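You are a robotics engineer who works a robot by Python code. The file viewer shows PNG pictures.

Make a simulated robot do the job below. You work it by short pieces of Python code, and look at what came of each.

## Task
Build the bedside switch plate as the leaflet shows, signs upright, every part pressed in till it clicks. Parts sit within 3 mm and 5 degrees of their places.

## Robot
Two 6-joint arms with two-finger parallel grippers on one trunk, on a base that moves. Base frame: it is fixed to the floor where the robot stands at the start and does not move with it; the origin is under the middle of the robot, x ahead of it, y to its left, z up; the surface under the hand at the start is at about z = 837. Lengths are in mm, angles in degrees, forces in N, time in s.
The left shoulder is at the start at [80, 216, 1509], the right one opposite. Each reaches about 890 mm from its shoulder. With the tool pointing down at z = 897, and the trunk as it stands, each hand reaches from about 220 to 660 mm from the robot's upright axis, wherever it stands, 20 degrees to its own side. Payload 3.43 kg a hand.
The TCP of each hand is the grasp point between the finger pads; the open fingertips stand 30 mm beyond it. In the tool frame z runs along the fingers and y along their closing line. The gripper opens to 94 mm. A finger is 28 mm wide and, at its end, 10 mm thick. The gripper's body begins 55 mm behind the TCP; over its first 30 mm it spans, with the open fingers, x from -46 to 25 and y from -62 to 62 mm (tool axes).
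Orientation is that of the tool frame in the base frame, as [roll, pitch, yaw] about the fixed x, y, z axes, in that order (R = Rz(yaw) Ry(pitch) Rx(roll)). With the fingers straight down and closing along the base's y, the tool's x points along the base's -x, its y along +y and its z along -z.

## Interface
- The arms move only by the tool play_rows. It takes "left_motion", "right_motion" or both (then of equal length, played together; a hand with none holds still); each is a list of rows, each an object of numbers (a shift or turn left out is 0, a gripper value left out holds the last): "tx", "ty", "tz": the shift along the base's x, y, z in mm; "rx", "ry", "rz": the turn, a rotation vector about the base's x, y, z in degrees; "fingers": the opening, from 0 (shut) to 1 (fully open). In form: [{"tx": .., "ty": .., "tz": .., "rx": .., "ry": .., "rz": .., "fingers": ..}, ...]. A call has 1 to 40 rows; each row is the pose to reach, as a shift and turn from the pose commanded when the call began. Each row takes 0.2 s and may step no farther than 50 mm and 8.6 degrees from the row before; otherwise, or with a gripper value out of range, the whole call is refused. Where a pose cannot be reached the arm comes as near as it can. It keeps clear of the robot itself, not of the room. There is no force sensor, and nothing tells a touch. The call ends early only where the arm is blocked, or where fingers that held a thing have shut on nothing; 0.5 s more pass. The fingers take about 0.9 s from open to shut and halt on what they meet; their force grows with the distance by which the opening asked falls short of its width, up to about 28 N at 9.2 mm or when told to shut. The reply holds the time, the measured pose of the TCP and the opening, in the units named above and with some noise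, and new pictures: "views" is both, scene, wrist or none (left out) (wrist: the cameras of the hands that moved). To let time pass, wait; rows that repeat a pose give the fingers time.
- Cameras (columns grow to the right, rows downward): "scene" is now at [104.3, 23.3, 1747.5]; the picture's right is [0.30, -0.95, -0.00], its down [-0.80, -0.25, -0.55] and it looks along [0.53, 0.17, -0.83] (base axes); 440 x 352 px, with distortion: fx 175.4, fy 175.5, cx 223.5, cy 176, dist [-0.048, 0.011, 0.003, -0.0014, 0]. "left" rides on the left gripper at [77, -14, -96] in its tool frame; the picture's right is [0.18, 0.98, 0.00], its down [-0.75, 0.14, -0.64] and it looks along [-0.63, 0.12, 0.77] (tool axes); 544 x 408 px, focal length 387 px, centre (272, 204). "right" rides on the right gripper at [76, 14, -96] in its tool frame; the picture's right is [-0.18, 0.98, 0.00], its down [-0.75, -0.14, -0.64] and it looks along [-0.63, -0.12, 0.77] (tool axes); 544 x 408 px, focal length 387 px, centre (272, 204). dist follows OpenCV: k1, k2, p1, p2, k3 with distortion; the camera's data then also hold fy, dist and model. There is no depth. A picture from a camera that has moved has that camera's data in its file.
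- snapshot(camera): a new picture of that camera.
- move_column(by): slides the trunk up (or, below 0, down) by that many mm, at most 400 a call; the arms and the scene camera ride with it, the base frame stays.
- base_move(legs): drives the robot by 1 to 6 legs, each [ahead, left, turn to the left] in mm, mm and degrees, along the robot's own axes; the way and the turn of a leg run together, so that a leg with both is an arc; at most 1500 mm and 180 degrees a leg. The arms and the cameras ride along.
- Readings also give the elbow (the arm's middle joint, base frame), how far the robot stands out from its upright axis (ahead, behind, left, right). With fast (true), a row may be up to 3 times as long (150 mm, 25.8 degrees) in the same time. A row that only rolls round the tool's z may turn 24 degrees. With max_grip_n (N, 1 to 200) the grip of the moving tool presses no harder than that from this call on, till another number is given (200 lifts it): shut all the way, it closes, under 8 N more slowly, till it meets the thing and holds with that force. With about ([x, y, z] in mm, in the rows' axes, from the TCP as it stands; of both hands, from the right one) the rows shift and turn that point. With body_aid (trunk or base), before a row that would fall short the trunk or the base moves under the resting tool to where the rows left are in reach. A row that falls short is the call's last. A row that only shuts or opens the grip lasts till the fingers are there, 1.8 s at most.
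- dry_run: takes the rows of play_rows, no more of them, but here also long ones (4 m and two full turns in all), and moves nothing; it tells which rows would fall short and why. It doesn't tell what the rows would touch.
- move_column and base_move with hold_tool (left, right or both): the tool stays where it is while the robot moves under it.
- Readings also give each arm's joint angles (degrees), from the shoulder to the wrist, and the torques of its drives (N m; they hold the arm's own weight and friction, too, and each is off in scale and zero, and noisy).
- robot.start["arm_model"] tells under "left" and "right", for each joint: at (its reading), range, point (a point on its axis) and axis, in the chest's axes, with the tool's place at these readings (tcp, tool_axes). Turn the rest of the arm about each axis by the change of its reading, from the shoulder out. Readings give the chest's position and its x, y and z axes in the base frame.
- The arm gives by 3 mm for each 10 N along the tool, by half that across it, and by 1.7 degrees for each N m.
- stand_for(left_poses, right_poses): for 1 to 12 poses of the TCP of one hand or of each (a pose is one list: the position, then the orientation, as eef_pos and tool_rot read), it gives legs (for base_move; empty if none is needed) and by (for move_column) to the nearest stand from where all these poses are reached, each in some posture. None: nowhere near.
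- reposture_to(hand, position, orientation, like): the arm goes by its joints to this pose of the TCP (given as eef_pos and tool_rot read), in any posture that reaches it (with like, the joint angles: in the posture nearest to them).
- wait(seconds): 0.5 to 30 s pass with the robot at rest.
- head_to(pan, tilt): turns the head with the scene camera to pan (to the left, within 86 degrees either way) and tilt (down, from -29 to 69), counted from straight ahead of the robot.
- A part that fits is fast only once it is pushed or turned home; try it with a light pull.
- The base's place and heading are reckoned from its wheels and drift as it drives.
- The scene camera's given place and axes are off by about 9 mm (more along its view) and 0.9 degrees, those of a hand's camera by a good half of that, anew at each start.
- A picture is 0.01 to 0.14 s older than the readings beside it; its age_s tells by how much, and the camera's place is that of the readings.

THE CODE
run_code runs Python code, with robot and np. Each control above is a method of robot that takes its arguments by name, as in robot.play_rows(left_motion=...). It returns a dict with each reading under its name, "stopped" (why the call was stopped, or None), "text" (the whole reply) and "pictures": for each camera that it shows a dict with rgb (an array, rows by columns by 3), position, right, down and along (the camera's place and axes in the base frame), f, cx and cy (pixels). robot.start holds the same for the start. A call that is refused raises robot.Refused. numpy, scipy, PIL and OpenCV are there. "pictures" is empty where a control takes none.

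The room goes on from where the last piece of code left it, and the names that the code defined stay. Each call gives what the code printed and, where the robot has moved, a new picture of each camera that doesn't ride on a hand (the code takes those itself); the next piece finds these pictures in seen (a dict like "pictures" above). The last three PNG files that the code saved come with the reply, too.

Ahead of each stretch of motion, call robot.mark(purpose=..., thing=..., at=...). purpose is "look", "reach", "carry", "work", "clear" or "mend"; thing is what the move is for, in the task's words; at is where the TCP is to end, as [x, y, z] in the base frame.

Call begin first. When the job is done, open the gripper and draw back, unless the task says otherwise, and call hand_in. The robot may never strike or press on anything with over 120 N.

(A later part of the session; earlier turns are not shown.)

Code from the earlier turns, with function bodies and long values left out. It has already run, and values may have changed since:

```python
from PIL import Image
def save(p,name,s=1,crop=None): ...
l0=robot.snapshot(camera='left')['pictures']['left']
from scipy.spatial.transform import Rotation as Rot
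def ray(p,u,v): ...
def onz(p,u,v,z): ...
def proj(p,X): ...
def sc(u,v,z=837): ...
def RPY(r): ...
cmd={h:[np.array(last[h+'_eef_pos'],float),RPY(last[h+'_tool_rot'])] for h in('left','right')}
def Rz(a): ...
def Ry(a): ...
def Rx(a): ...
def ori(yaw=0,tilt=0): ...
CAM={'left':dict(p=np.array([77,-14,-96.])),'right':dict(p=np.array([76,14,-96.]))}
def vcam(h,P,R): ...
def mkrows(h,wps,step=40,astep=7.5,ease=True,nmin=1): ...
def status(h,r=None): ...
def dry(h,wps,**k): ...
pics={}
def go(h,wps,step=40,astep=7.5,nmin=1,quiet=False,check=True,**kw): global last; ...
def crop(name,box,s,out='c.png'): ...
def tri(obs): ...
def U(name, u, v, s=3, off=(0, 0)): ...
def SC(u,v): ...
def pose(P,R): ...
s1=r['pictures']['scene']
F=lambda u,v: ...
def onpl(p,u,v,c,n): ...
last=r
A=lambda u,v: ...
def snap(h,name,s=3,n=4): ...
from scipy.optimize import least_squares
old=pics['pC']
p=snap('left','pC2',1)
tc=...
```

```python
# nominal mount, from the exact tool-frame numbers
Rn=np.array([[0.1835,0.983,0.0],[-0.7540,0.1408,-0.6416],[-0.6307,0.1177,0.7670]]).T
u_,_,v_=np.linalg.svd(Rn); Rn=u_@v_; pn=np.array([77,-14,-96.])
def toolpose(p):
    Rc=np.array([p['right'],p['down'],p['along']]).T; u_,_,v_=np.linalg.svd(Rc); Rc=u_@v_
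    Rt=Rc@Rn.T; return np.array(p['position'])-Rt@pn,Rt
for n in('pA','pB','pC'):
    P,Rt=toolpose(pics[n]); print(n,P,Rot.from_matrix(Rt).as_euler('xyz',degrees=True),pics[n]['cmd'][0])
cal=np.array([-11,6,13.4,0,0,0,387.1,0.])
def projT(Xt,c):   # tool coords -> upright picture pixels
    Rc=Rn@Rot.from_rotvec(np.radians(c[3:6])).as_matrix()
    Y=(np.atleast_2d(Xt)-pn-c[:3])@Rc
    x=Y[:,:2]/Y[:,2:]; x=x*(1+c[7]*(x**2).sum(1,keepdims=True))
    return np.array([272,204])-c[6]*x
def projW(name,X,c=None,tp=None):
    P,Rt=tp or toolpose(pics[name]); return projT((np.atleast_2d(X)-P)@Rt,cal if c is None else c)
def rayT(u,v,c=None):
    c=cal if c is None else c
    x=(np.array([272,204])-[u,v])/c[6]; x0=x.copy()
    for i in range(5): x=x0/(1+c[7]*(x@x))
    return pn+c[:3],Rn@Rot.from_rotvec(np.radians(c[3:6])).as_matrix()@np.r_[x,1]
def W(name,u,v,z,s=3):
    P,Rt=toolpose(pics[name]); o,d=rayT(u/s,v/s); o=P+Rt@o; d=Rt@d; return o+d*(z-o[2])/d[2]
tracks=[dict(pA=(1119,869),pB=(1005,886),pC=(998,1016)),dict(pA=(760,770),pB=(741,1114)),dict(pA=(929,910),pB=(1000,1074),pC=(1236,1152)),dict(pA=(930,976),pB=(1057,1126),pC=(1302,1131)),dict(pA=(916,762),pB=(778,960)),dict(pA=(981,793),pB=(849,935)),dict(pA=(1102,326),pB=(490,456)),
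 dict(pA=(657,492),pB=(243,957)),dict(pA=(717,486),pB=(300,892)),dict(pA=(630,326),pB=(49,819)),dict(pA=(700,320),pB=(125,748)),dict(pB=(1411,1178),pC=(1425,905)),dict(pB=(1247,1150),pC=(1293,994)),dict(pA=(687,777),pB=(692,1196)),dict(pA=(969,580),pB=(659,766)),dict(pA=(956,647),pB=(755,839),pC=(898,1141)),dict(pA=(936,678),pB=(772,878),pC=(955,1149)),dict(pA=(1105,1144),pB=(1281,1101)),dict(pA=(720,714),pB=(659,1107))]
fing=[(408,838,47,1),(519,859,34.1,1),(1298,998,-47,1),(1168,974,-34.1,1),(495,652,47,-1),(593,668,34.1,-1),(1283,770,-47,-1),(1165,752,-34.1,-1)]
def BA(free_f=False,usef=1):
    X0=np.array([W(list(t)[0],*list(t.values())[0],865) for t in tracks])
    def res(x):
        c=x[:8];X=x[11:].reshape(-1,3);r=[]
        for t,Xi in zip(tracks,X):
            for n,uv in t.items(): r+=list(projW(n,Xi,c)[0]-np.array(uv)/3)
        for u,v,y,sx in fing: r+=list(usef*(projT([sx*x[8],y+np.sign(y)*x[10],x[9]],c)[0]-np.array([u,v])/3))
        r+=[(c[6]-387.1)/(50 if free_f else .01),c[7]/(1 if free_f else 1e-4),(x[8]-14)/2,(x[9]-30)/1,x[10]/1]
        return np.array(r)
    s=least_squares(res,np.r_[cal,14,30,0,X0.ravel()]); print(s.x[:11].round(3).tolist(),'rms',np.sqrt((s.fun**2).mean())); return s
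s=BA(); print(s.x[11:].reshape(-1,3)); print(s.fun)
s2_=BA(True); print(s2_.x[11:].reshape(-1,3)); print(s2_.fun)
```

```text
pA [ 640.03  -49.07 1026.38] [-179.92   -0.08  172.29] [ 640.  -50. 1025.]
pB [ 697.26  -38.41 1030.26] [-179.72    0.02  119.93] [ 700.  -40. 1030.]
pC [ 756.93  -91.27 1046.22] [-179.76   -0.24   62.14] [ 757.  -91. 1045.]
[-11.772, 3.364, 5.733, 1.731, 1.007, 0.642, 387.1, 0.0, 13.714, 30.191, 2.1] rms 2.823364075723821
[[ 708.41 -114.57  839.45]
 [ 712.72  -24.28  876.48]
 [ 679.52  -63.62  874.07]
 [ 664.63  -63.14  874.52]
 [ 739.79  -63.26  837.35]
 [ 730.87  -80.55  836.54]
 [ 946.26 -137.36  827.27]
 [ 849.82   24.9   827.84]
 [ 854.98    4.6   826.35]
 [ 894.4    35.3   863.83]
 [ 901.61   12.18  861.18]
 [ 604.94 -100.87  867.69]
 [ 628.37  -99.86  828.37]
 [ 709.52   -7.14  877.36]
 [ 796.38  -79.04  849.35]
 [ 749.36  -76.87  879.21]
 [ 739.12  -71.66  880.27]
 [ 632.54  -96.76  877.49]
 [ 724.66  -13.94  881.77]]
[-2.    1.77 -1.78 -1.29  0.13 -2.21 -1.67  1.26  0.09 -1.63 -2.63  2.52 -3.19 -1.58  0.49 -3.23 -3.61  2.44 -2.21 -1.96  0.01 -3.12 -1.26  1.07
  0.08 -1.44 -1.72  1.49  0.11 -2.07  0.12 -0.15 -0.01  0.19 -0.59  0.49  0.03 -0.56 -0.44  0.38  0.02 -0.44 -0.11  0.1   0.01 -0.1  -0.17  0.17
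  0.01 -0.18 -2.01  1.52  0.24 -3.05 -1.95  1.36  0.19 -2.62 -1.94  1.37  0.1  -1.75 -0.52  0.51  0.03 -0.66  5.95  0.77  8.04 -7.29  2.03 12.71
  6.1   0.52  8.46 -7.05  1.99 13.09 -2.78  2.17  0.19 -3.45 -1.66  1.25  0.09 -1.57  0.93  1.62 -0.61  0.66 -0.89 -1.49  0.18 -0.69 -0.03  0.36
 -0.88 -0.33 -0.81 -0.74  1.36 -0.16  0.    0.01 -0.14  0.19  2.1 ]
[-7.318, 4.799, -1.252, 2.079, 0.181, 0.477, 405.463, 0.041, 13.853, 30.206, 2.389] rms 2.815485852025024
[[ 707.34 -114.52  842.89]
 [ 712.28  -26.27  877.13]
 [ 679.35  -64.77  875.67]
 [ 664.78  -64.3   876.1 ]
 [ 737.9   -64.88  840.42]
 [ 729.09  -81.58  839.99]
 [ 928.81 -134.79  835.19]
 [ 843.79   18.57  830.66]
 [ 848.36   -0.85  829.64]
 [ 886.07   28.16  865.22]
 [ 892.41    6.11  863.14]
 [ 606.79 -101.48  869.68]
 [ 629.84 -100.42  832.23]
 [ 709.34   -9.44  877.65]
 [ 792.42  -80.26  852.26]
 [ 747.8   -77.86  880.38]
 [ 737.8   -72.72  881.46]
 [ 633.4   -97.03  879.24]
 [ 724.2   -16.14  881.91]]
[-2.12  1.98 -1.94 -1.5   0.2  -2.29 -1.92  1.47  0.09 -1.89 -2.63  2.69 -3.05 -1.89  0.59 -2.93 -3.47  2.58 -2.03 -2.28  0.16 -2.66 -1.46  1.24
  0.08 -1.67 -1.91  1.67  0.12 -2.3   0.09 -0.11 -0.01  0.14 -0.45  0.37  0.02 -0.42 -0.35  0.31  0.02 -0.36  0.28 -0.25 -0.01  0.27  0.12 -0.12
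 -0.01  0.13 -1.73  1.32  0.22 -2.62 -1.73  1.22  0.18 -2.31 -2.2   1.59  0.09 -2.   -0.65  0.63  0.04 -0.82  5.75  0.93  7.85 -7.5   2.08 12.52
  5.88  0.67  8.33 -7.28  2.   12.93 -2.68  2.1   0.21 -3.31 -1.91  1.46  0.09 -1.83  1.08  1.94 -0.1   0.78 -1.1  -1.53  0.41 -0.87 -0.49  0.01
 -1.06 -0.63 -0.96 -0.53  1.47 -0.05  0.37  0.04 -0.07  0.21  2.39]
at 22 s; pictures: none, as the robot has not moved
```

```python
tracks[15]=dict(pA=(1014,673),pB=(822,814),pC=(898,1141)); tracks[16]=dict(pA=(997,703),pB=(840,856),pC=(955,1149))
def pert(tp,d): return tp[0]+d[:3],Rot.from_rotvec(np.radians(d[3:])).as_matrix()@tp[1]
def BA(free_f=False,usef=1,sp=.6,sa=.08):
    names=sorted({n for t in tracks for n in t}); TP={n:toolpose(pics[n]) for n in names}; m=len(names)
    X0=np.array([W(list(t)[0],*list(t.values())[0],865) for t in tracks])
    def res(x):
        c=x[:8];D=x[11:11+6*m].reshape(-1,6);X=x[11+6*m:].reshape(-1,3);r=[]
        tp={n:pert(TP[n],d) for n,d in zip(names,D)}
        for t,Xi in zip(tracks,X):
            for n,uv in t.items(): r+=list((projW(n,Xi,c,tp[n])[0]-np.array(uv)/3)/.5)
        for u,v,y,sx in fing: r+=list(usef*(projT([sx*x[8],y+np.sign(y)*x[10],x[9]],c)[0]-np.array([u,v])/3))
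        r+=[(c[6]-387.1)/(50 if free_f else .01),c[7]/(1 if free_f else 1e-4),(x[8]-14)/2,(x[9]-30)/1,x[10]/1]
        r+=list((D/[sp,sp,sp,sa,sa,sa]).ravel()); r+=list(c[:3]/15)
        return np.array(r)
    s=least_squares(res,np.r_[cal,14,30,0,np.zeros(6*m),X0.ravel()]); print(s.x[:11].round(3).tolist(),'rms',np.sqrt((s.fun**2).mean()))
    print(' sd',np.sqrt(np.diag(np.linalg.inv(s.jac.T@s.jac)))[:11]); print(dict(zip(names,s.x[11:11+6*m].reshape(-1,6)))); s.X=s.x[11+6*m:].reshape(-1,3); return s
s=BA(); print(s.X); print(s.fun)
s2_=BA(True); s3_=BA(False,0)
```

```text
[-10.465, 4.714, 12.179, -0.046, 0.45, 0.033, 387.1, 0.0, 13.388, 29.954, 0.438] rms 0.4963024092830166
 sd [1.12 0.66 1.72 0.29 0.24 0.15 0.01 0.   0.22 1.   0.53]
{'pA': array([-0.74, -0.13, -0.4 , -0.01,  0.04, -0.04]), 'pB': array([ 1.18, -0.32,  0.42, -0.01, -0.07,  0.  ]), 'pC': array([-0.44,  0.45, -0.02,  0.02,  0.03,  0.04])}
[[ 708.3  -114.24  854.04]
 [ 713.61  -27.88  883.26]
 [ 680.86  -66.05  883.39]
 [ 666.67  -65.61  883.59]
 [ 739.2   -65.5   849.42]
 [ 730.92  -82.04  848.39]
 [ 930.42 -133.62  849.72]
 [ 836.5    17.18  849.52]
 [ 842.02   -1.41  847.76]
 [ 874.56   27.41  885.08]
 [ 882.55    6.44  882.06]
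 [ 612.28 -100.55  882.63]
 [ 634.58 -100.01  848.03]
 [ 710.44  -11.52  883.93]
 [ 792.4   -79.89  862.7 ]
 [ 744.63  -87.62  882.69]
 [ 734.51  -82.51  883.52]
 [ 636.77  -97.94  882.29]
 [ 724.78  -17.83  888.74]]
[ 0.38 -0.34  0.08  0.42 -0.01  0.13  0.44 -0.32 -0.03  0.41  0.28  0.57 -1.37 -0.11  0.56 -0.71 -1.41  0.05  0.99 -0.46 -0.69 -0.07  0.26 -0.22
 -0.02  0.29 -0.58  0.49  0.06 -0.68 -0.    0.    0.   -0.    0.04 -0.04 -0.    0.04  0.1  -0.08 -0.01  0.1  -0.21  0.18  0.02 -0.19 -0.59  0.55
  0.05 -0.59 -0.1   0.08  0.01 -0.15 -0.38  0.27  0.05 -0.51  0.28 -0.19 -0.02  0.25  0.56 -0.54 -0.06  0.69  1.08 -0.13 -0.47  0.21  0.38  0.36
 -0.1   0.59  0.68 -1.31  0.16  1.06 -0.46  0.35  0.05 -0.56  0.27 -0.2  -0.02  0.25 -0.28  0.6  -0.16  0.12  0.29 -0.53 -0.33 -0.25  0.08 -0.25
  0.49 -0.54 -0.48  0.35  0.49  0.51  0.    0.01 -0.31 -0.05  0.44 -1.23 -0.22 -0.66 -0.15  0.5  -0.51  1.96 -0.53  0.7  -0.08 -0.84  0.04 -0.73
  0.75 -0.04  0.24  0.44  0.46 -0.7   0.31  0.81]
[-8.184, 5.291, 9.14, 0.043, 0.069, -0.037, 395.16, 0.023, 13.473, 29.969, 0.619] rms 0.4725501310474038
 sd [2.   0.93 2.79 0.3  0.41 0.17 7.38 0.01 0.23 1.   0.55]
{'pA': array([-0.75, -0.2 , -0.43, -0.01,  0.04, -0.05]), 'pB': array([ 1.2 , -0.35,  0.48, -0.02, -0.05,  0.03]), 'pC': array([-0.45,  0.54, -0.05,  0.02,  0.03,  0.01])}
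[6.215, 13.694, 1.114, -0.243, -0.251, 1.095, 387.1, 0.0, 14.0, 30.0, -0.0] rms 0.44153763551290015
 sd [11.38 10.87 14.97  0.32  2.9   3.48  0.01  0.    2.    1.    1.  ]
{'pA': array([-0.51, -0.12, -0.4 , -0.01,  0.04, -0.02]), 'pB': array([ 0.86, -0.17,  0.26,  0.  , -0.06, -0.02]), 'pC': array([-0.35,  0.3 ,  0.14,  0.01,  0.04,  0.04])}
at 22 s; pictures: none, as the robot has not moved
```

```python
cal=s.x[:8].copy()
from scipy.ndimage import map_coordinates, gaussian_filter
from PIL import ImageDraw
def img(name):
    p=pics[name]
    if 'up' not in p: p['up']=gaussian_filter(np.asarray(p['rgb'],float)[::-1,::-1],(0.6,0.6,0))
    return p['up']
def edgepts(name,a,b,search=3,trim=0.12,pol=0,sp=1.5,thr=4):
    I=img(name); L=np.linalg.norm(b-a)
    if L<4: return np.zeros((0,2))
    t=(b-a)/L; n=np.array([-t[1],t[0]]); m=min(trim*L,5)
    ts=np.linspace(m,L-m,min(80,max(3,int(L/sp)))); ds=np.arange(-search-.5,search+.51,.125)
    C=a+ts[:,None]*t; ok=(C[:,0]>search+1)&(C[:,0]<543-search)&(C[:,1]>search+1)&(C[:,1]<407-search)
    if 'mask' in pics[name]: ok&=~pics[name]['mask'][np.clip(C[:,1].astype(int),0,407),np.clip(C[:,0].astype(int),0,543)]
    C=C[ok]
    if not len(C): return np.zeros((0,2))
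    G=C[:,None,:]+ds[None,:,None]*n
    V=np.mean([np.stack([map_coordinates(I[...,k],[G[...,1]-.5+o*t[1],G[...,0]-.5+o*t[0]],order=1,mode='nearest') for k in range(3)],-1) for o in(-1,0,1)],0)
    D=V[:,8:]-V[:,:-8]; g=np.linalg.norm(D,axis=-1)/1.73 if pol==0 else pol*D.mean(-1)
    dd=ds[4:-4]; g2=g*np.exp(-.5*(dd/(search*1.2))**2); i=g2.argmax(1); ok=(i>0)&(i<len(dd)-1)&(g[np.arange(len(i)),i]>thr)
    return (C+dd[i][:,None]*n)[ok]
def overlay(name,segs,out='o.png',box=None,s=6,tp=None,pts=None,c=None,margin=20):
    im=Image.fromarray(np.asarray(pics[name]['rgb']).round().astype('uint8')).rotate(180)
    Q=[projW(name,np.array(sg[:2]),c,tp) for sg in segs]
    if box is None:
        al=np.concatenate(Q); box=(max(0,int(al[:,0].min()-margin)),max(0,int(al[:,1].min()-margin)),min(544,int(al[:,0].max()+margin)),min(408,int(al[:,1].max()+margin)))
    s=min(s,1600//(box[2]-box[0]),1300//(box[3]-box[1])); s=max(s,3)
    im=im.crop(box); im=im.resize((im.width*s,im.height*s),Image.BICUBIC); d=ImageDraw.Draw(im)
    for q in Q: q=(q-box[:2])*s; d.line([tuple(q[0]),tuple(q[1])],fill=(255,0,255),width=1)
    if pts is not None:
        for q in (np.asarray(pts)-box[:2])*s: d.ellipse([q[0]-1,q[1]-1,q[0]+1,q[1]+1],fill=(0,255,0))
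    im.save(out); print(out,'box',box,'scale',s)
def campos(name,tp=None):
    P,Rt=tp or toolpose(pics[name]); return P+Rt@(pn+cal[:3])
def boxsegs(lo,hi):
    out=[]
    for ax in range(3):
        o=[i for i in range(3) if i!=ax]
        for s1_ in(0,1):
            for s2__ in(0,1):
                a=np.array(lo,float);a[o[0]]=(lo,hi)[s1_][o[0]];a[o[1]]=(lo,hi)[s2__][o[1]];b=a.copy();b[ax]=hi[ax]
                out.append((a,b,[(o[0],s1_),(o[1],s2__)]))
    return out
def hidden(X,C,lo,hi):
    d=C-X; 
    with np.errstate(all='ignore'):
        t1=(np.array(lo)-X)/d;t2=(np.array(hi)-X)/d
    tn=np.minimum(t1,t2).max(-1);tf=np.maximum(t1,t2).min(-1); return (tf>np.maximum(tn,0)+1e-6)
# module frame: origin centre of the top face, x toward the sign end
def modboxes(d): L,Wd,Hh,l,w,H=d; return [([-L/2,-Wd/2,-Hh],[L/2,Wd/2,0]),([-l/2,-w/2,-H],[l/2,w/2,-Hh])]
def modsel(d,C):
    sel=[];B=modboxes(d)
    for bi,(lo,hi) in enumerate(B):
        for k,(a,b,fs) in enumerate(boxsegs(lo,hi)):
            vis=[(C[ax]>hi[ax]) if sd else (C[ax]<lo[ax]) for ax,sd in fs]
            if sum(vis)==0 or (bi==1 and (sum(vis)==2 or (2,1) in fs)): continue
            t=np.linspace(0,1,41)
            if bi==1: t=t[~hidden(a+t[:,None]*(b-a),C,np.array(B[0][0])-.7,np.array(B[0][1])+.7)]
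            if len(t)>5: sel.append((bi,k,t.min(),t.max()))
    return sel
def modsegs(d,sel,T,Rm,rr=0.):
    B=[boxsegs(*b) for b in modboxes(d)];out=[]
    for bi,k,t0,t1 in sel:
        a,b,fs=B[bi][k]; sh=np.zeros(3)
        if bi==0:
            for ax,sd in fs: sh[ax]=-rr if sd else rr
        out.append((T+Rm@(a+sh+t0*(b-a)),T+Rm@(a+sh+t1*(b-a))))
    return out
def linres(q,E):
    t=q[1]-q[0];t=t/np.linalg.norm(t);return (E-q[0])@np.array([-t[1],t[0]])
def efit(model,x0,prior=lambda x:[],searches=(5,3,2),show=True):
    """model(x)-> list of (name,tp,cal,segs)"""
    x=np.array(x0,float)
    for se in searches:
        E=[[edgepts(n,*projW(n,np.array(sg[:2]),c,tp),search=se,pol=(sg[2] if len(sg)>2 else 0)) for sg in segs] for n,tp,c,segs in model(x)]
        def res(x):
            r=[linres(projW(n,np.array(sg[:2]),c,tp),e) for (n,tp,c,segs),En in zip(model(x),E) for sg,e in zip(segs,En) if len(e)]
            r=np.concatenate(r); r=np.sign(r)*np.sqrt(np.log1p((r/.5)**2))*.5
            return np.r_[r,prior(x)]
        s=least_squares(res,x); x=s.x
    s.E=[np.concatenate(e) for e in E]; s.EE=E
    try: s.sd=np.sqrt(np.diag(np.linalg.inv(s.jac.T@s.jac)))
    except: s.sd=None
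    if show: print(x.round(2).tolist(),'rms',np.sqrt((s.fun**2).mean()).round(2),'n',len(s.fun))
    return s
dim=np.array([47,23.5,13,41,20,34.])
parts=dict(yellow=[752.5,-87,152],grey=[727,-18.5,190],red=[673.5,-71,90],black=[857,8,13])
use=[('yellow','pA'),('yellow','pB'),('grey','pA'),('grey','pB'),('red','pA'),('red','pB'),('red','pC'),('black','pA'),('black','pB')]
for n,uv,nm in[('yellow',[(991,573),(1072,603),(995,729),(912,693)],'pA'),('grey',[(669,660),(759,654),(776,810),(680,818)],'pA'),('red',[(833,892),(1048,899),(1053,1003),(829,987)],'pA'),('black',[(630,326),(700,320),(714,406),(641,415)],'pA')]:
    parts[n][:2]=np.mean([W(nm,*k,883) for k in uv],0)[:2]
print(parts); keys=list(parts)
sels={(k,n):modsel(dim,Rz(parts[k][2]).inv().apply(campos(n)-np.r_[parts[k][:2],883])) for k,n in use}
TP={n:toolpose(pics[n]) for n in('pA','pB','pC')}
def model(x):
    out=[]
    for k,n in use:
        i=8+3*keys.index(k); j=20+6*list(TP).index(n)
        out.append((n,pert(TP[n],x[j:j+6]),cal,modsegs(x[:6],sels[k,n],np.array([x[i],x[i+1],x[6]]),Rz(x[i+2]).as_matrix(),x[7])))
    return out
sf=efit(model,np.r_[dim,883,.25,np.ravel([parts[k] for k in keys]),np.zeros(18)],lambda x:np.r_[(x[20:].reshape(-1,6)/[.6,.6,.6,.08,.08,.08]).ravel(),(x[7]-.25)/.1],searches=(4,3,2,2))
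M=model(sf.x)
for n in('pA','pB'):
    ii=[i for i,m in enumerate(M) if m[0]==n and use[i][0]!='black']
    overlay(n,sum([M[i][3] for i in ii],[]),n+'o.png',tp=M[ii[0]][1],pts=np.concatenate([sf.E[i] for i in ii]))
```

```text
{'yellow': [np.float64(753.4773565127791), np.float64(-82.4192968282902), 152], 'grey': [np.float64(724.8386174776297), np.float64(-17.33583656836805), 190], 'red': [np.float64(674.9386584704946), np.float64(-68.10578609114509), 90], 'black': [np.float64(859.9179442181629), np.float64(12.676913207470237), 13]}
[45.0, 22.39, 13.22, 39.48, 19.11, 34.39, 882.73, 0.25, 752.57, -82.9, 151.65, 723.83, -17.4, 190.0, 673.88, -68.05, 90.1, 857.95, 12.46, 12.79, -0.68, -0.18, -0.35, 0.02, 0.06, 0.0, 1.12, -0.21, 0.29, -0.03, -0.06, 0.0, -0.45, 0.38, 0.06, 0.02, 0.06, -0.01] rms 0.29 n 1862
pAo.png box (203, 170, 377, 371) scale 6
pBo.png box (158, 219, 400, 408) scale 6
at 22 s; pictures: pAo.png, pBo.png
```

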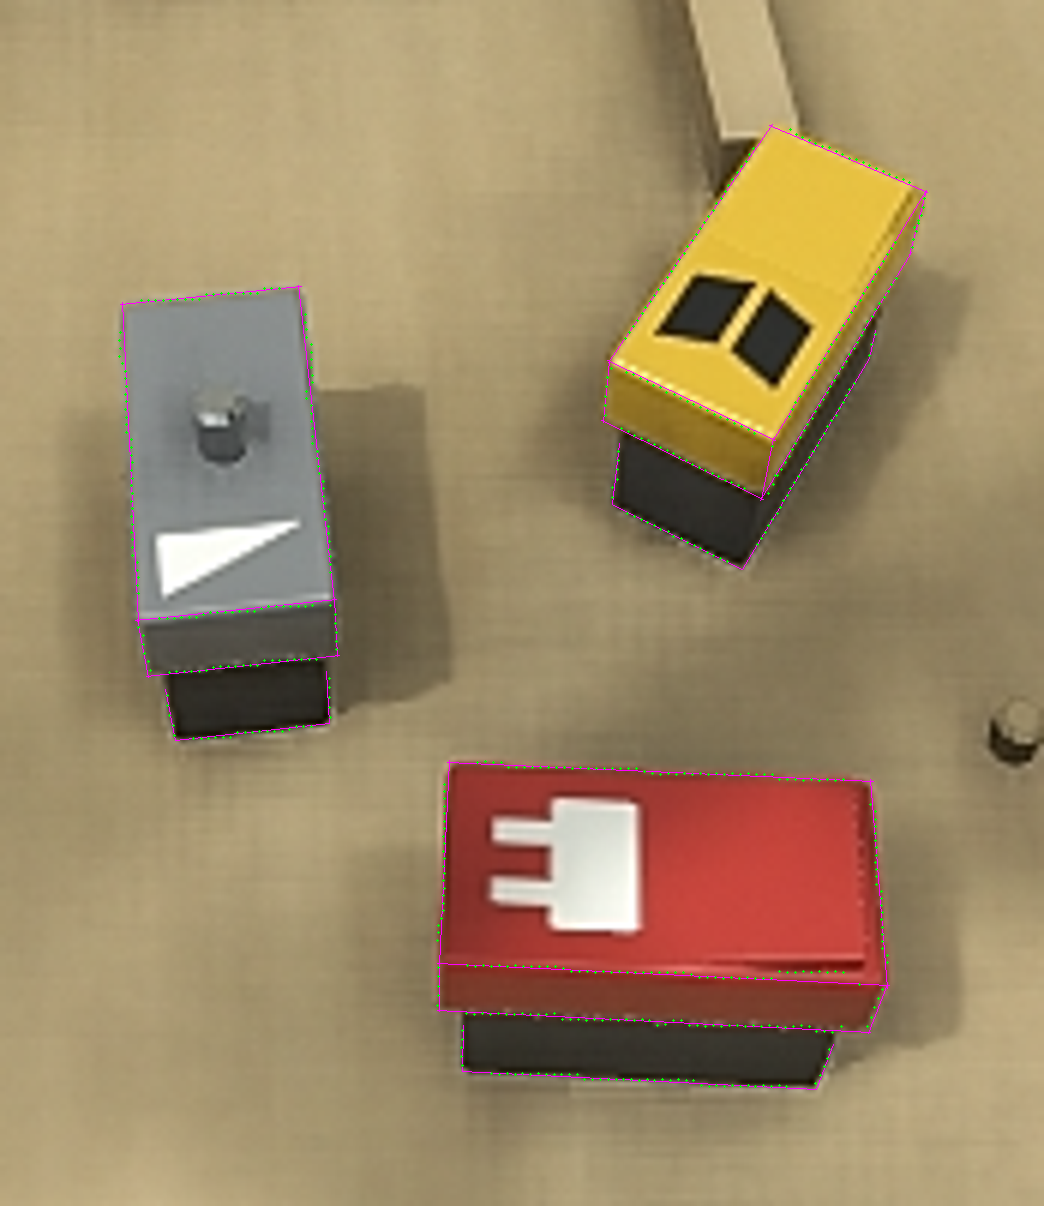

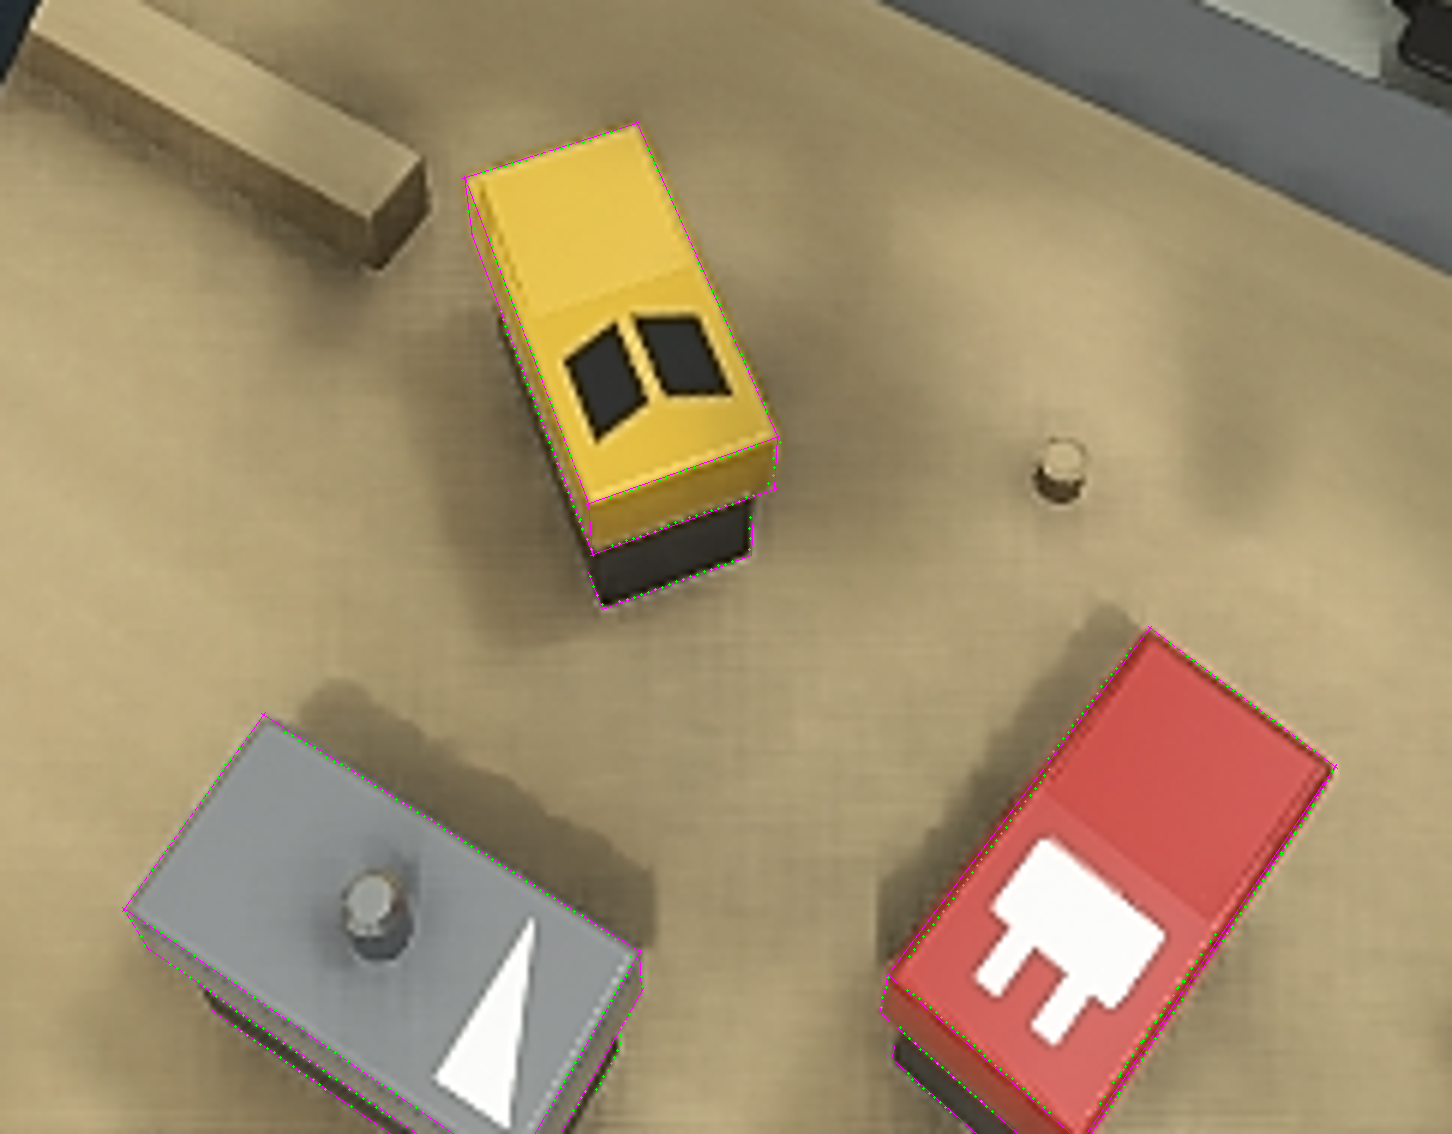

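```python
dim=sf.x[:6].copy(); ZT=sf.x[6]
for i,k in enumerate(keys): parts[k]=sf.x[8+3*i:11+3*i].copy()
def rayW(name,u,v,s=3):
    P,Rt=toolpose(pics[name]); o,d=rayT(u/s,v/s); d=Rt@d; return P+Rt@o,d/np.linalg.norm(d)
def tri2(obs,s=3):
    A_=np.zeros((3,3));b=np.zeros(3)
    for n,u,v in obs:
        o,d=rayW(n,u,v,s);M=np.eye(3)-np.outer(d,d);A_+=M;b+=M@o
    X=np.linalg.solve(A_,b); return X,[(projW(n,X)[0]-np.array([u,v])/s).round(1).tolist() for n,u,v in obs]
pics['l0']=dict(l0,hand='left')
Ls=[tri2([('leafA',657,987),('l0',(544-790/2)*3,(408-265/2)*3)]),tri2([('leafA',613,477),('leafB',1272,920)]),tri2([('leafB',533,868),('leafC',1333,858)]),tri2([('leafB',325,1160),('leafC',1097,1189)]),tri2([('leafB',111,742),('leafC',850,722)])]
for l in Ls: print(l)
Pn=np.array([l[0] for l in Ls]);cn=Pn.mean(0);n=np.linalg.svd(Pn-cn)[2][2];print(n)
for u,v in[(400,260),(1343,345),(800,285)]:
    o,d=rayW('leafB',u,v); print(o+d*((cn-o)@n)/(d@n))
print(onpl(*SC(470,148),cn,n),onpl(s1,130/3,735/3,cn,n))
print('jig',W('leafA',1078,482,837),[W('leafA',1088,420,z) for z in(865,870)])
print([W('leafA',u,v,870) for u,v in[(1018,370),(655,349),(944,329),(892,325),(838,321),(781,316),(672,309)]])
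```

```text
(array([432.95, 358.81, 844.83]), [[-0.0, 0.1], [0.0, -0.1]])
(array([500.52, 377.91, 964.58]), [[0.1, -1.0], [-0.1, 0.9]])
(array([475.09, 577.46, 962.29]), [[0.1, -0.4], [-0.0, 0.4]])
(array([425.11, 621.04, 891.2 ]), [[-0.1, 0.2], [0.0, -0.2]])
(array([468.82, 694.51, 986.36]), [[-0.0, 0.1], [0.0, -0.2]])
[-0.86 -0.12  0.5 ]
[ 547.88  636.99 1104.72]
[ 580.49  380.19 1100.65]
[ 563.27  527.86 1105.61]
[ 589.92  375.52 1115.66] [ 585.98  369.72 1107.59]
jig [679.12 253.84 837.  ] [array([683.1 , 254.81, 865.  ]), array([676.13, 255.49, 870.  ])]
[array([704.36, 284.29, 870.  ]), array([689.62, 432.19, 870.  ]), array([728.35, 317.08, 870.  ]), array([727.  , 339.05, 870.  ]), array([725.47, 362.02, 870.  ]), array([724.44, 386.58, 870.  ]), array([720.47, 433.66, 870.  ])]
at 22 s; pictures: none, as the robot has not moved
```

```python
robot.mark(purpose='reach',thing='yellow switch module',at=[754,-80,904])
z0=last['chest position'][2]
r=robot.move_column(by=-110); last=r
for h in cmd: cmd[h][0]=cmd[h][0]+[0,0,-110]
status('left')
p=snap('left','pD',2)
def fitmod(name,x0,d=None,zfree=False,z=None,out='o.png',searches=(8,5,3,2)):
    d=dim if d is None else d; z=ZT if z is None else z
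    tp=toolpose(pics[name]); sel=modsel(d,Rz(x0[2]).inv().apply(campos(name)-np.r_[x0[:2],z]))
    model=lambda x:[(name,tp,cal,modsegs(d,sel,np.array([x[0],x[1],x[3]]),Rz(x[2]).as_matrix(),.25))]
    s=efit(model,np.r_[x0,z],lambda x:[(x[3]-z)/(3 if zfree else .05)],searches=searches)
    overlay(name,model(s.x)[0][3],out,pts=s.E[0]); return s.x
print(toolpose(p)[0])
fitmod('pD',parts['yellow']);fitmod('pD',parts['yellow'],zfree=True)
```

```text
left t 23.9 pos [754.4, -92.6, 936.7] rot [-179.8, -0.1, 62.4] gap 68.2 stopped None 
  q [35.1, 14.5, 0.0, 97.5, -0.2, -112.2, -103.2] tq [-0.24, 11.46, -0.03, 5.92, -0.04, 0.07, 0.03] elbow [461.9, -14.1, 1055.2] chest [119.0, -62.1, 1398.8] err [-2.6 -1.6  1.7]
[755.83 -91.69 936.54]
Traceback (most recent call last):
  File "code20", line 15, in <module>
    fitmod('pD',parts['yellow']);fitmod('pD',parts['yellow'],zfree=True)
    ~~~~~~^^^^^^^^^^^^^^^^^^^^^^
  File "code20", line 12, in fitmod
    s=efit(model,np.r_[x0,z],lambda x:[(x[3]-z)/(3 if zfree else .05)],searches=searches)
  File "code18", line 81, in efit
    s=least_squares(res,x); x=s.x
  File "code18", line 79, in res
    r=np.concatenate(r); r=np.sign(r)*np.sqrt(np.log1p((r/.5)**2))*.5
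ValueError: need at least one array to concatenate
at 24 s; pictures: scene, pD.png
```

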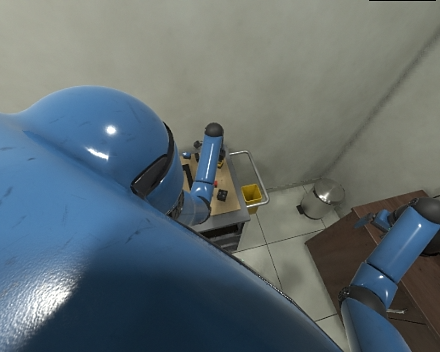

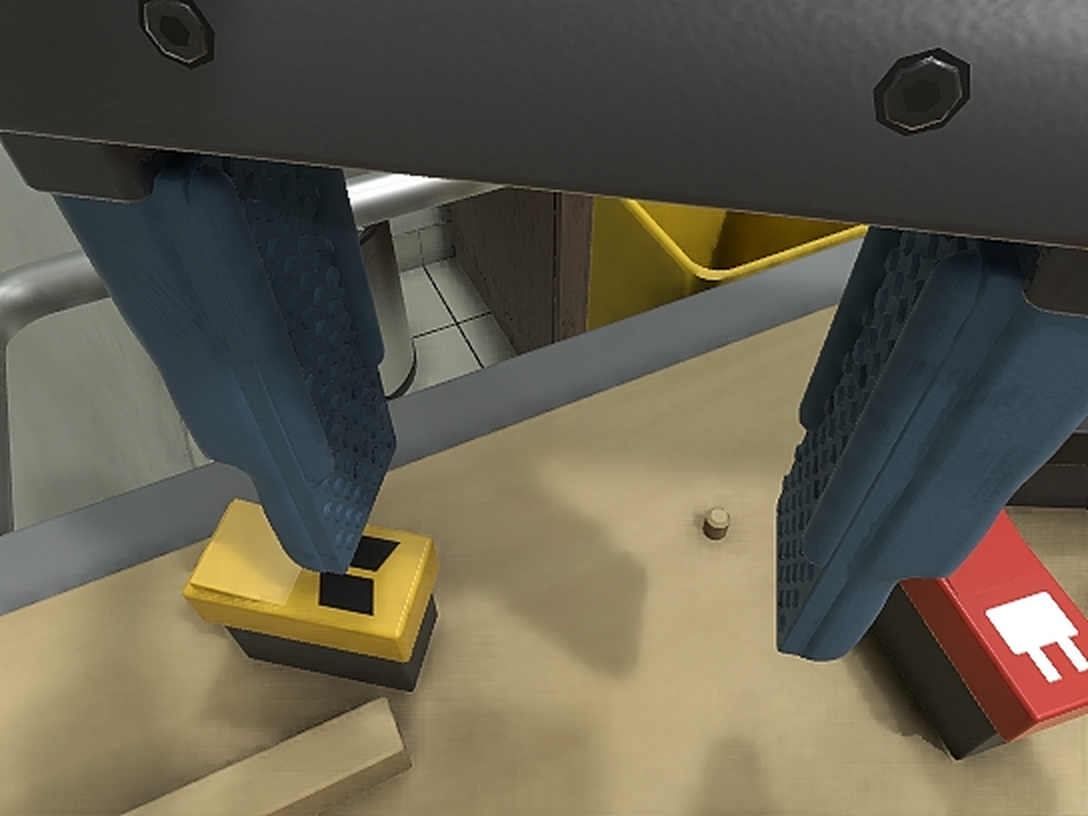

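```python
c=np.array([W('pD',u,v,ZT,2) for u,v in[(233,498),(433,537),(401,637),(183,592)]]); print(c,c.mean(0))
y=fitmod('pD',np.r_[c.mean(0)[:2],152]); 
print('peg',W('pD',718,516,854,2),'rail',W('pD',386,697,862.7,2),W('pB',686,735,862.7))
fitmod('pD',parts['red'],out='o2.png')
p=snap('left','pD2',1); print(np.abs(p['rgb']-pics['pD']['rgb']).mean())
import os; os.remove('pD2.png')
save(seen['scene'],'s.png',10,(170,140,280,240))
```

```text
[[ 815.96 -134.22  882.73]
 [ 777.37 -112.62  882.73]
 [ 787.36  -93.45  882.73]
 [ 826.17 -114.75  882.73]] [ 801.71 -113.76  882.73]
[801.98, -113.76, 151.24, 882.7] rms 0.36 n 420
o.png box (69, 229, 240, 366) scale 6
peg [ 707.53 -115.2   854.  ] rail [793.76 -91.14 862.7 ] [792.42 -90.77 862.7 ]
[673.59, -68.57, 90.64, 882.73] rms 0.38 n 262
o2.png box (406, 222, 544, 400) scale 6
2.0712135957324107
at 24 s; pictures: o.png, o2.png, s.png
```

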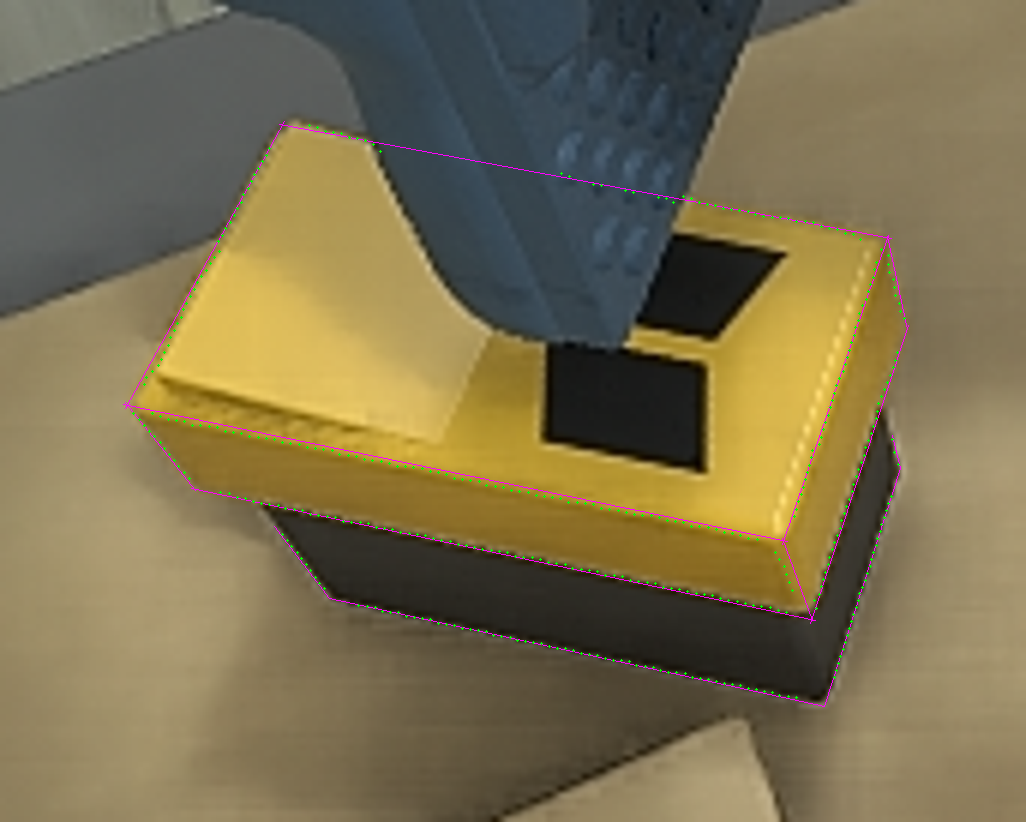

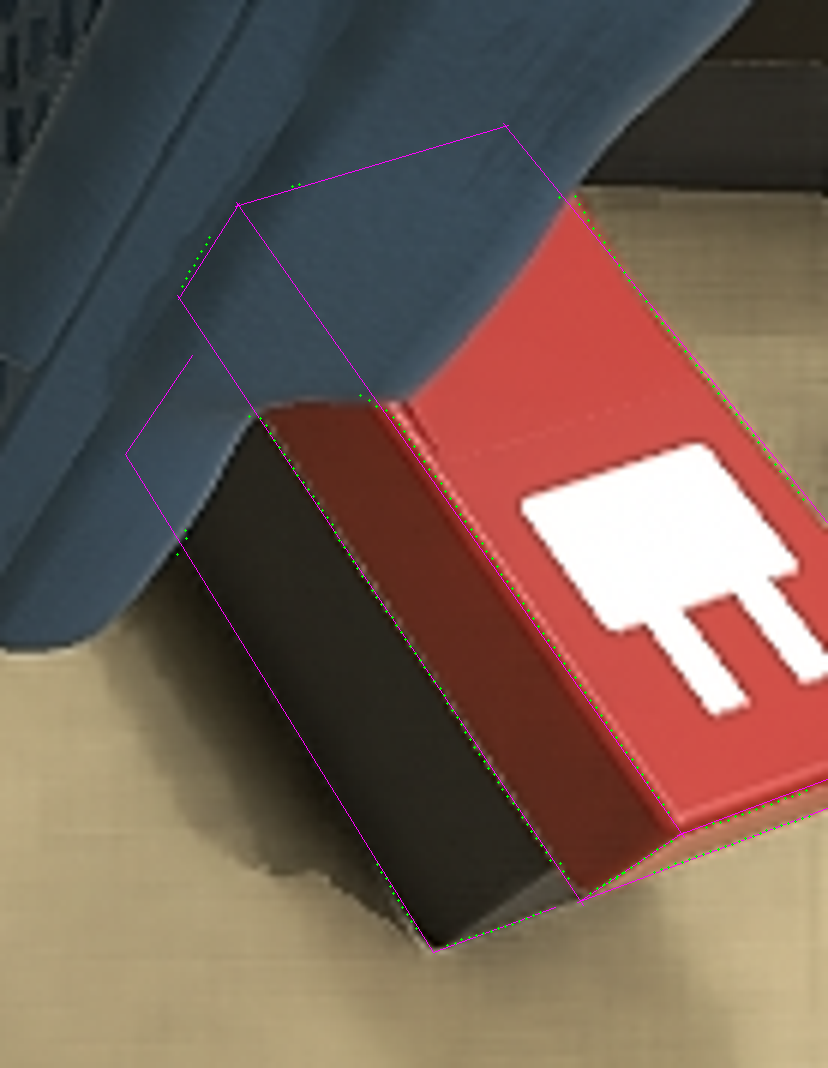

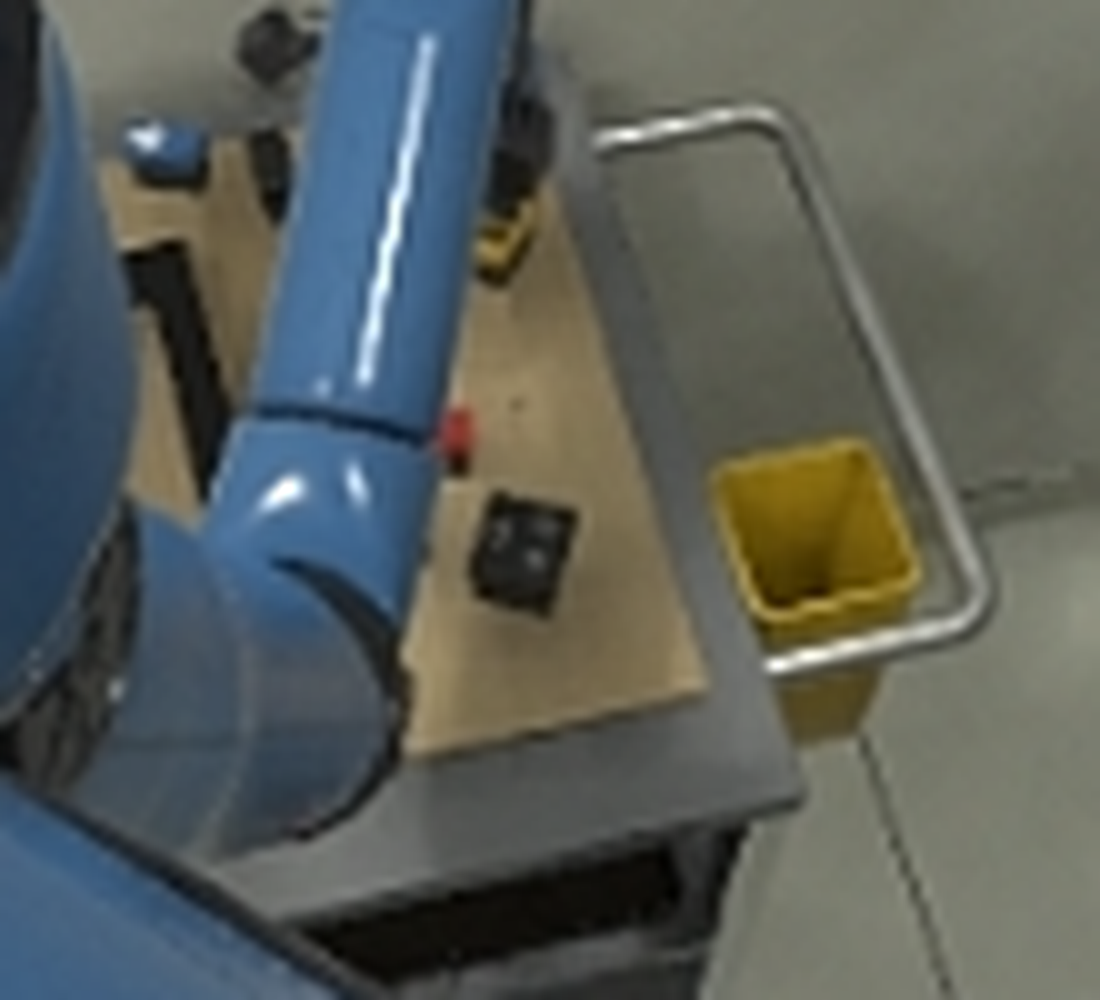

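```python
parts['yellow']=y[:3]
def grasp(pt,opt=90,tilt=0,off=0,depth=10,z=None):
    R=ori(pt[2]+opt,tilt); tip=np.r_[pt[:2],(ZT if z is None else z)-depth]-off*Rz(pt[2]+opt).apply([1,0,0])
    return tip-30*R.apply([0,0,1]),R
G,R=grasp(parts['yellow'],tilt=8,depth=8.5)
robot.mark(purpose='reach',thing='yellow switch module',at=list(G))
go('left',[(G+[0,0,20],R,62/94)],step=25)
p=snap('left','yH',2); print(toolpose(p)[0]-cmd['left'][0])
y=fitmod('yH',parts['yellow'],zfree=True)
y=fitmod('yH',parts['yellow'])
```

```text
left t 25.1 pos [804.3, -111.5, 923.7] rot [-179.7, 7.9, 61.2] gap 62.0 stopped None 
  q [37.5, 23.3, 0.0, 81.9, 7.9, -107.5, -104.4] tq [-0.02, 14.08, 0.01, 6.54, 0.08, 0.04, 0.03] elbow [507.4, -20.8, 1079.8] chest [119.0, -62.3, 1398.8] err [ 0.31 -1.4  -0.23]
[-1.14 -1.11  1.2 ]
[798.94, -114.21, 151.11, 882.26] rms 0.4 n 194
o.png box (198, 238, 372, 390) scale 6
[798.97, -113.92, 151.1, 882.72] rms 0.4 n 194
o.png box (198, 237, 372, 390) scale 6
at 25 s; pictures: scene, yH.png, o.png
```

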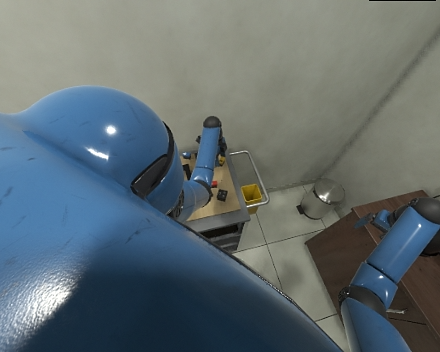

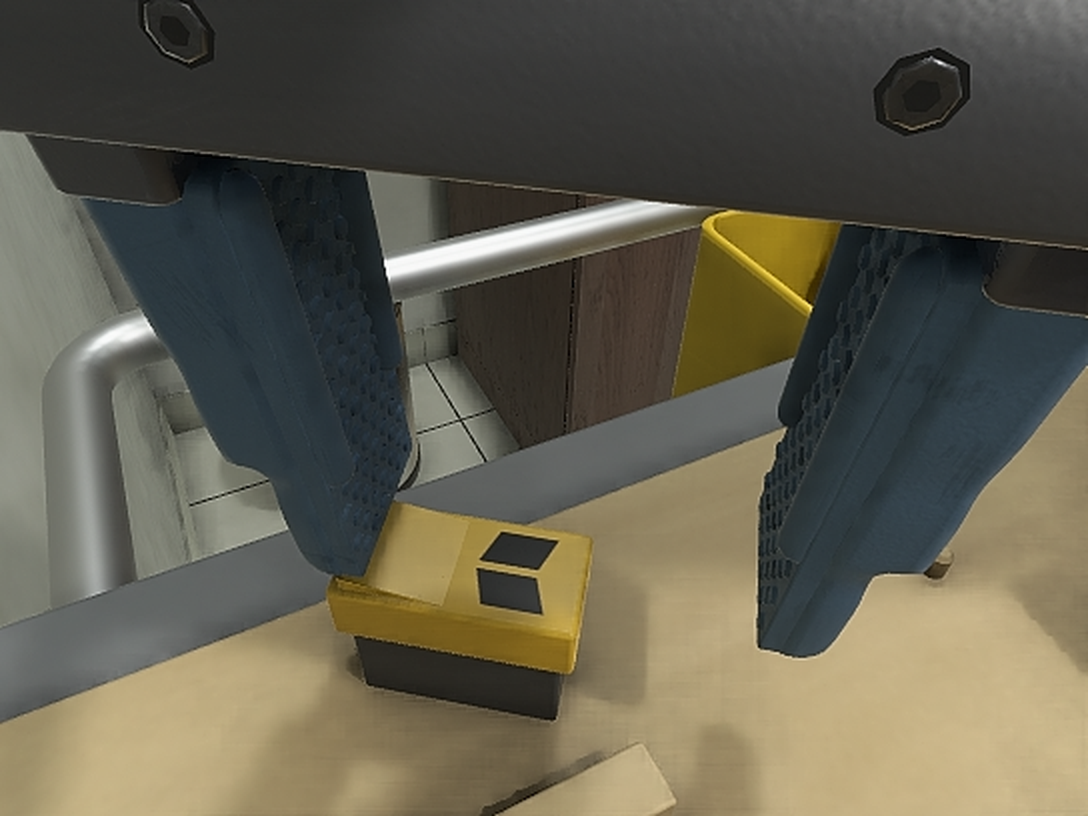

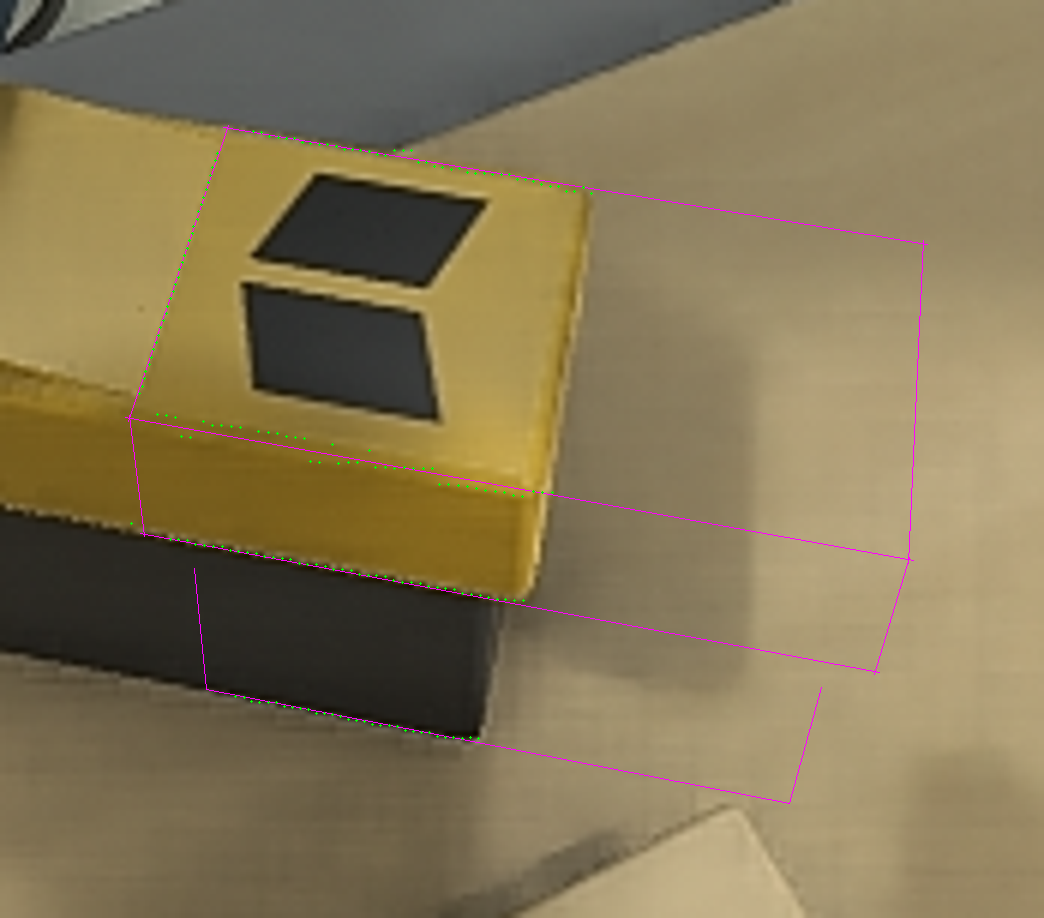

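```python
y0=y[:3]-np.r_[22.5*Rz(151.1).apply([1,0,0])[:2],0]
y=fitmod('yH',y0)
last=robot.wait(seconds=1.0); status('left')
p=snap('left','yH2',2); print(toolpose(p)[0]-cmd['left'][0])
y2=fitmod('yH2',y[:3])
```

```text
[817.06, -123.86, 151.24, 882.74] rms 0.41 n 436
o.png box (142, 229, 317, 380) scale 6
left t 26.1 pos [804.2, -111.5, 923.4] rot [-179.7, 7.9, 61.2] gap 62.0 stopped None 
  q [37.5, 23.2, 0.0, 81.9, 7.9, -107.4, -104.4] tq [-0.14, 14.29, 0.02, 6.35, 0.1, -0.05, 0.01] elbow [509.5, -22.9, 1081.4] chest [119.3, -62.3, 1398.8] err [ 0.21 -1.4  -0.53]
[-1.16 -1.08  0.84]
[817.14, -123.89, 151.29, 882.73] rms 0.41 n 434
o.png box (141, 228, 317, 380) scale 6
at 26 s; pictures: scene, yH2.png, o.png
```

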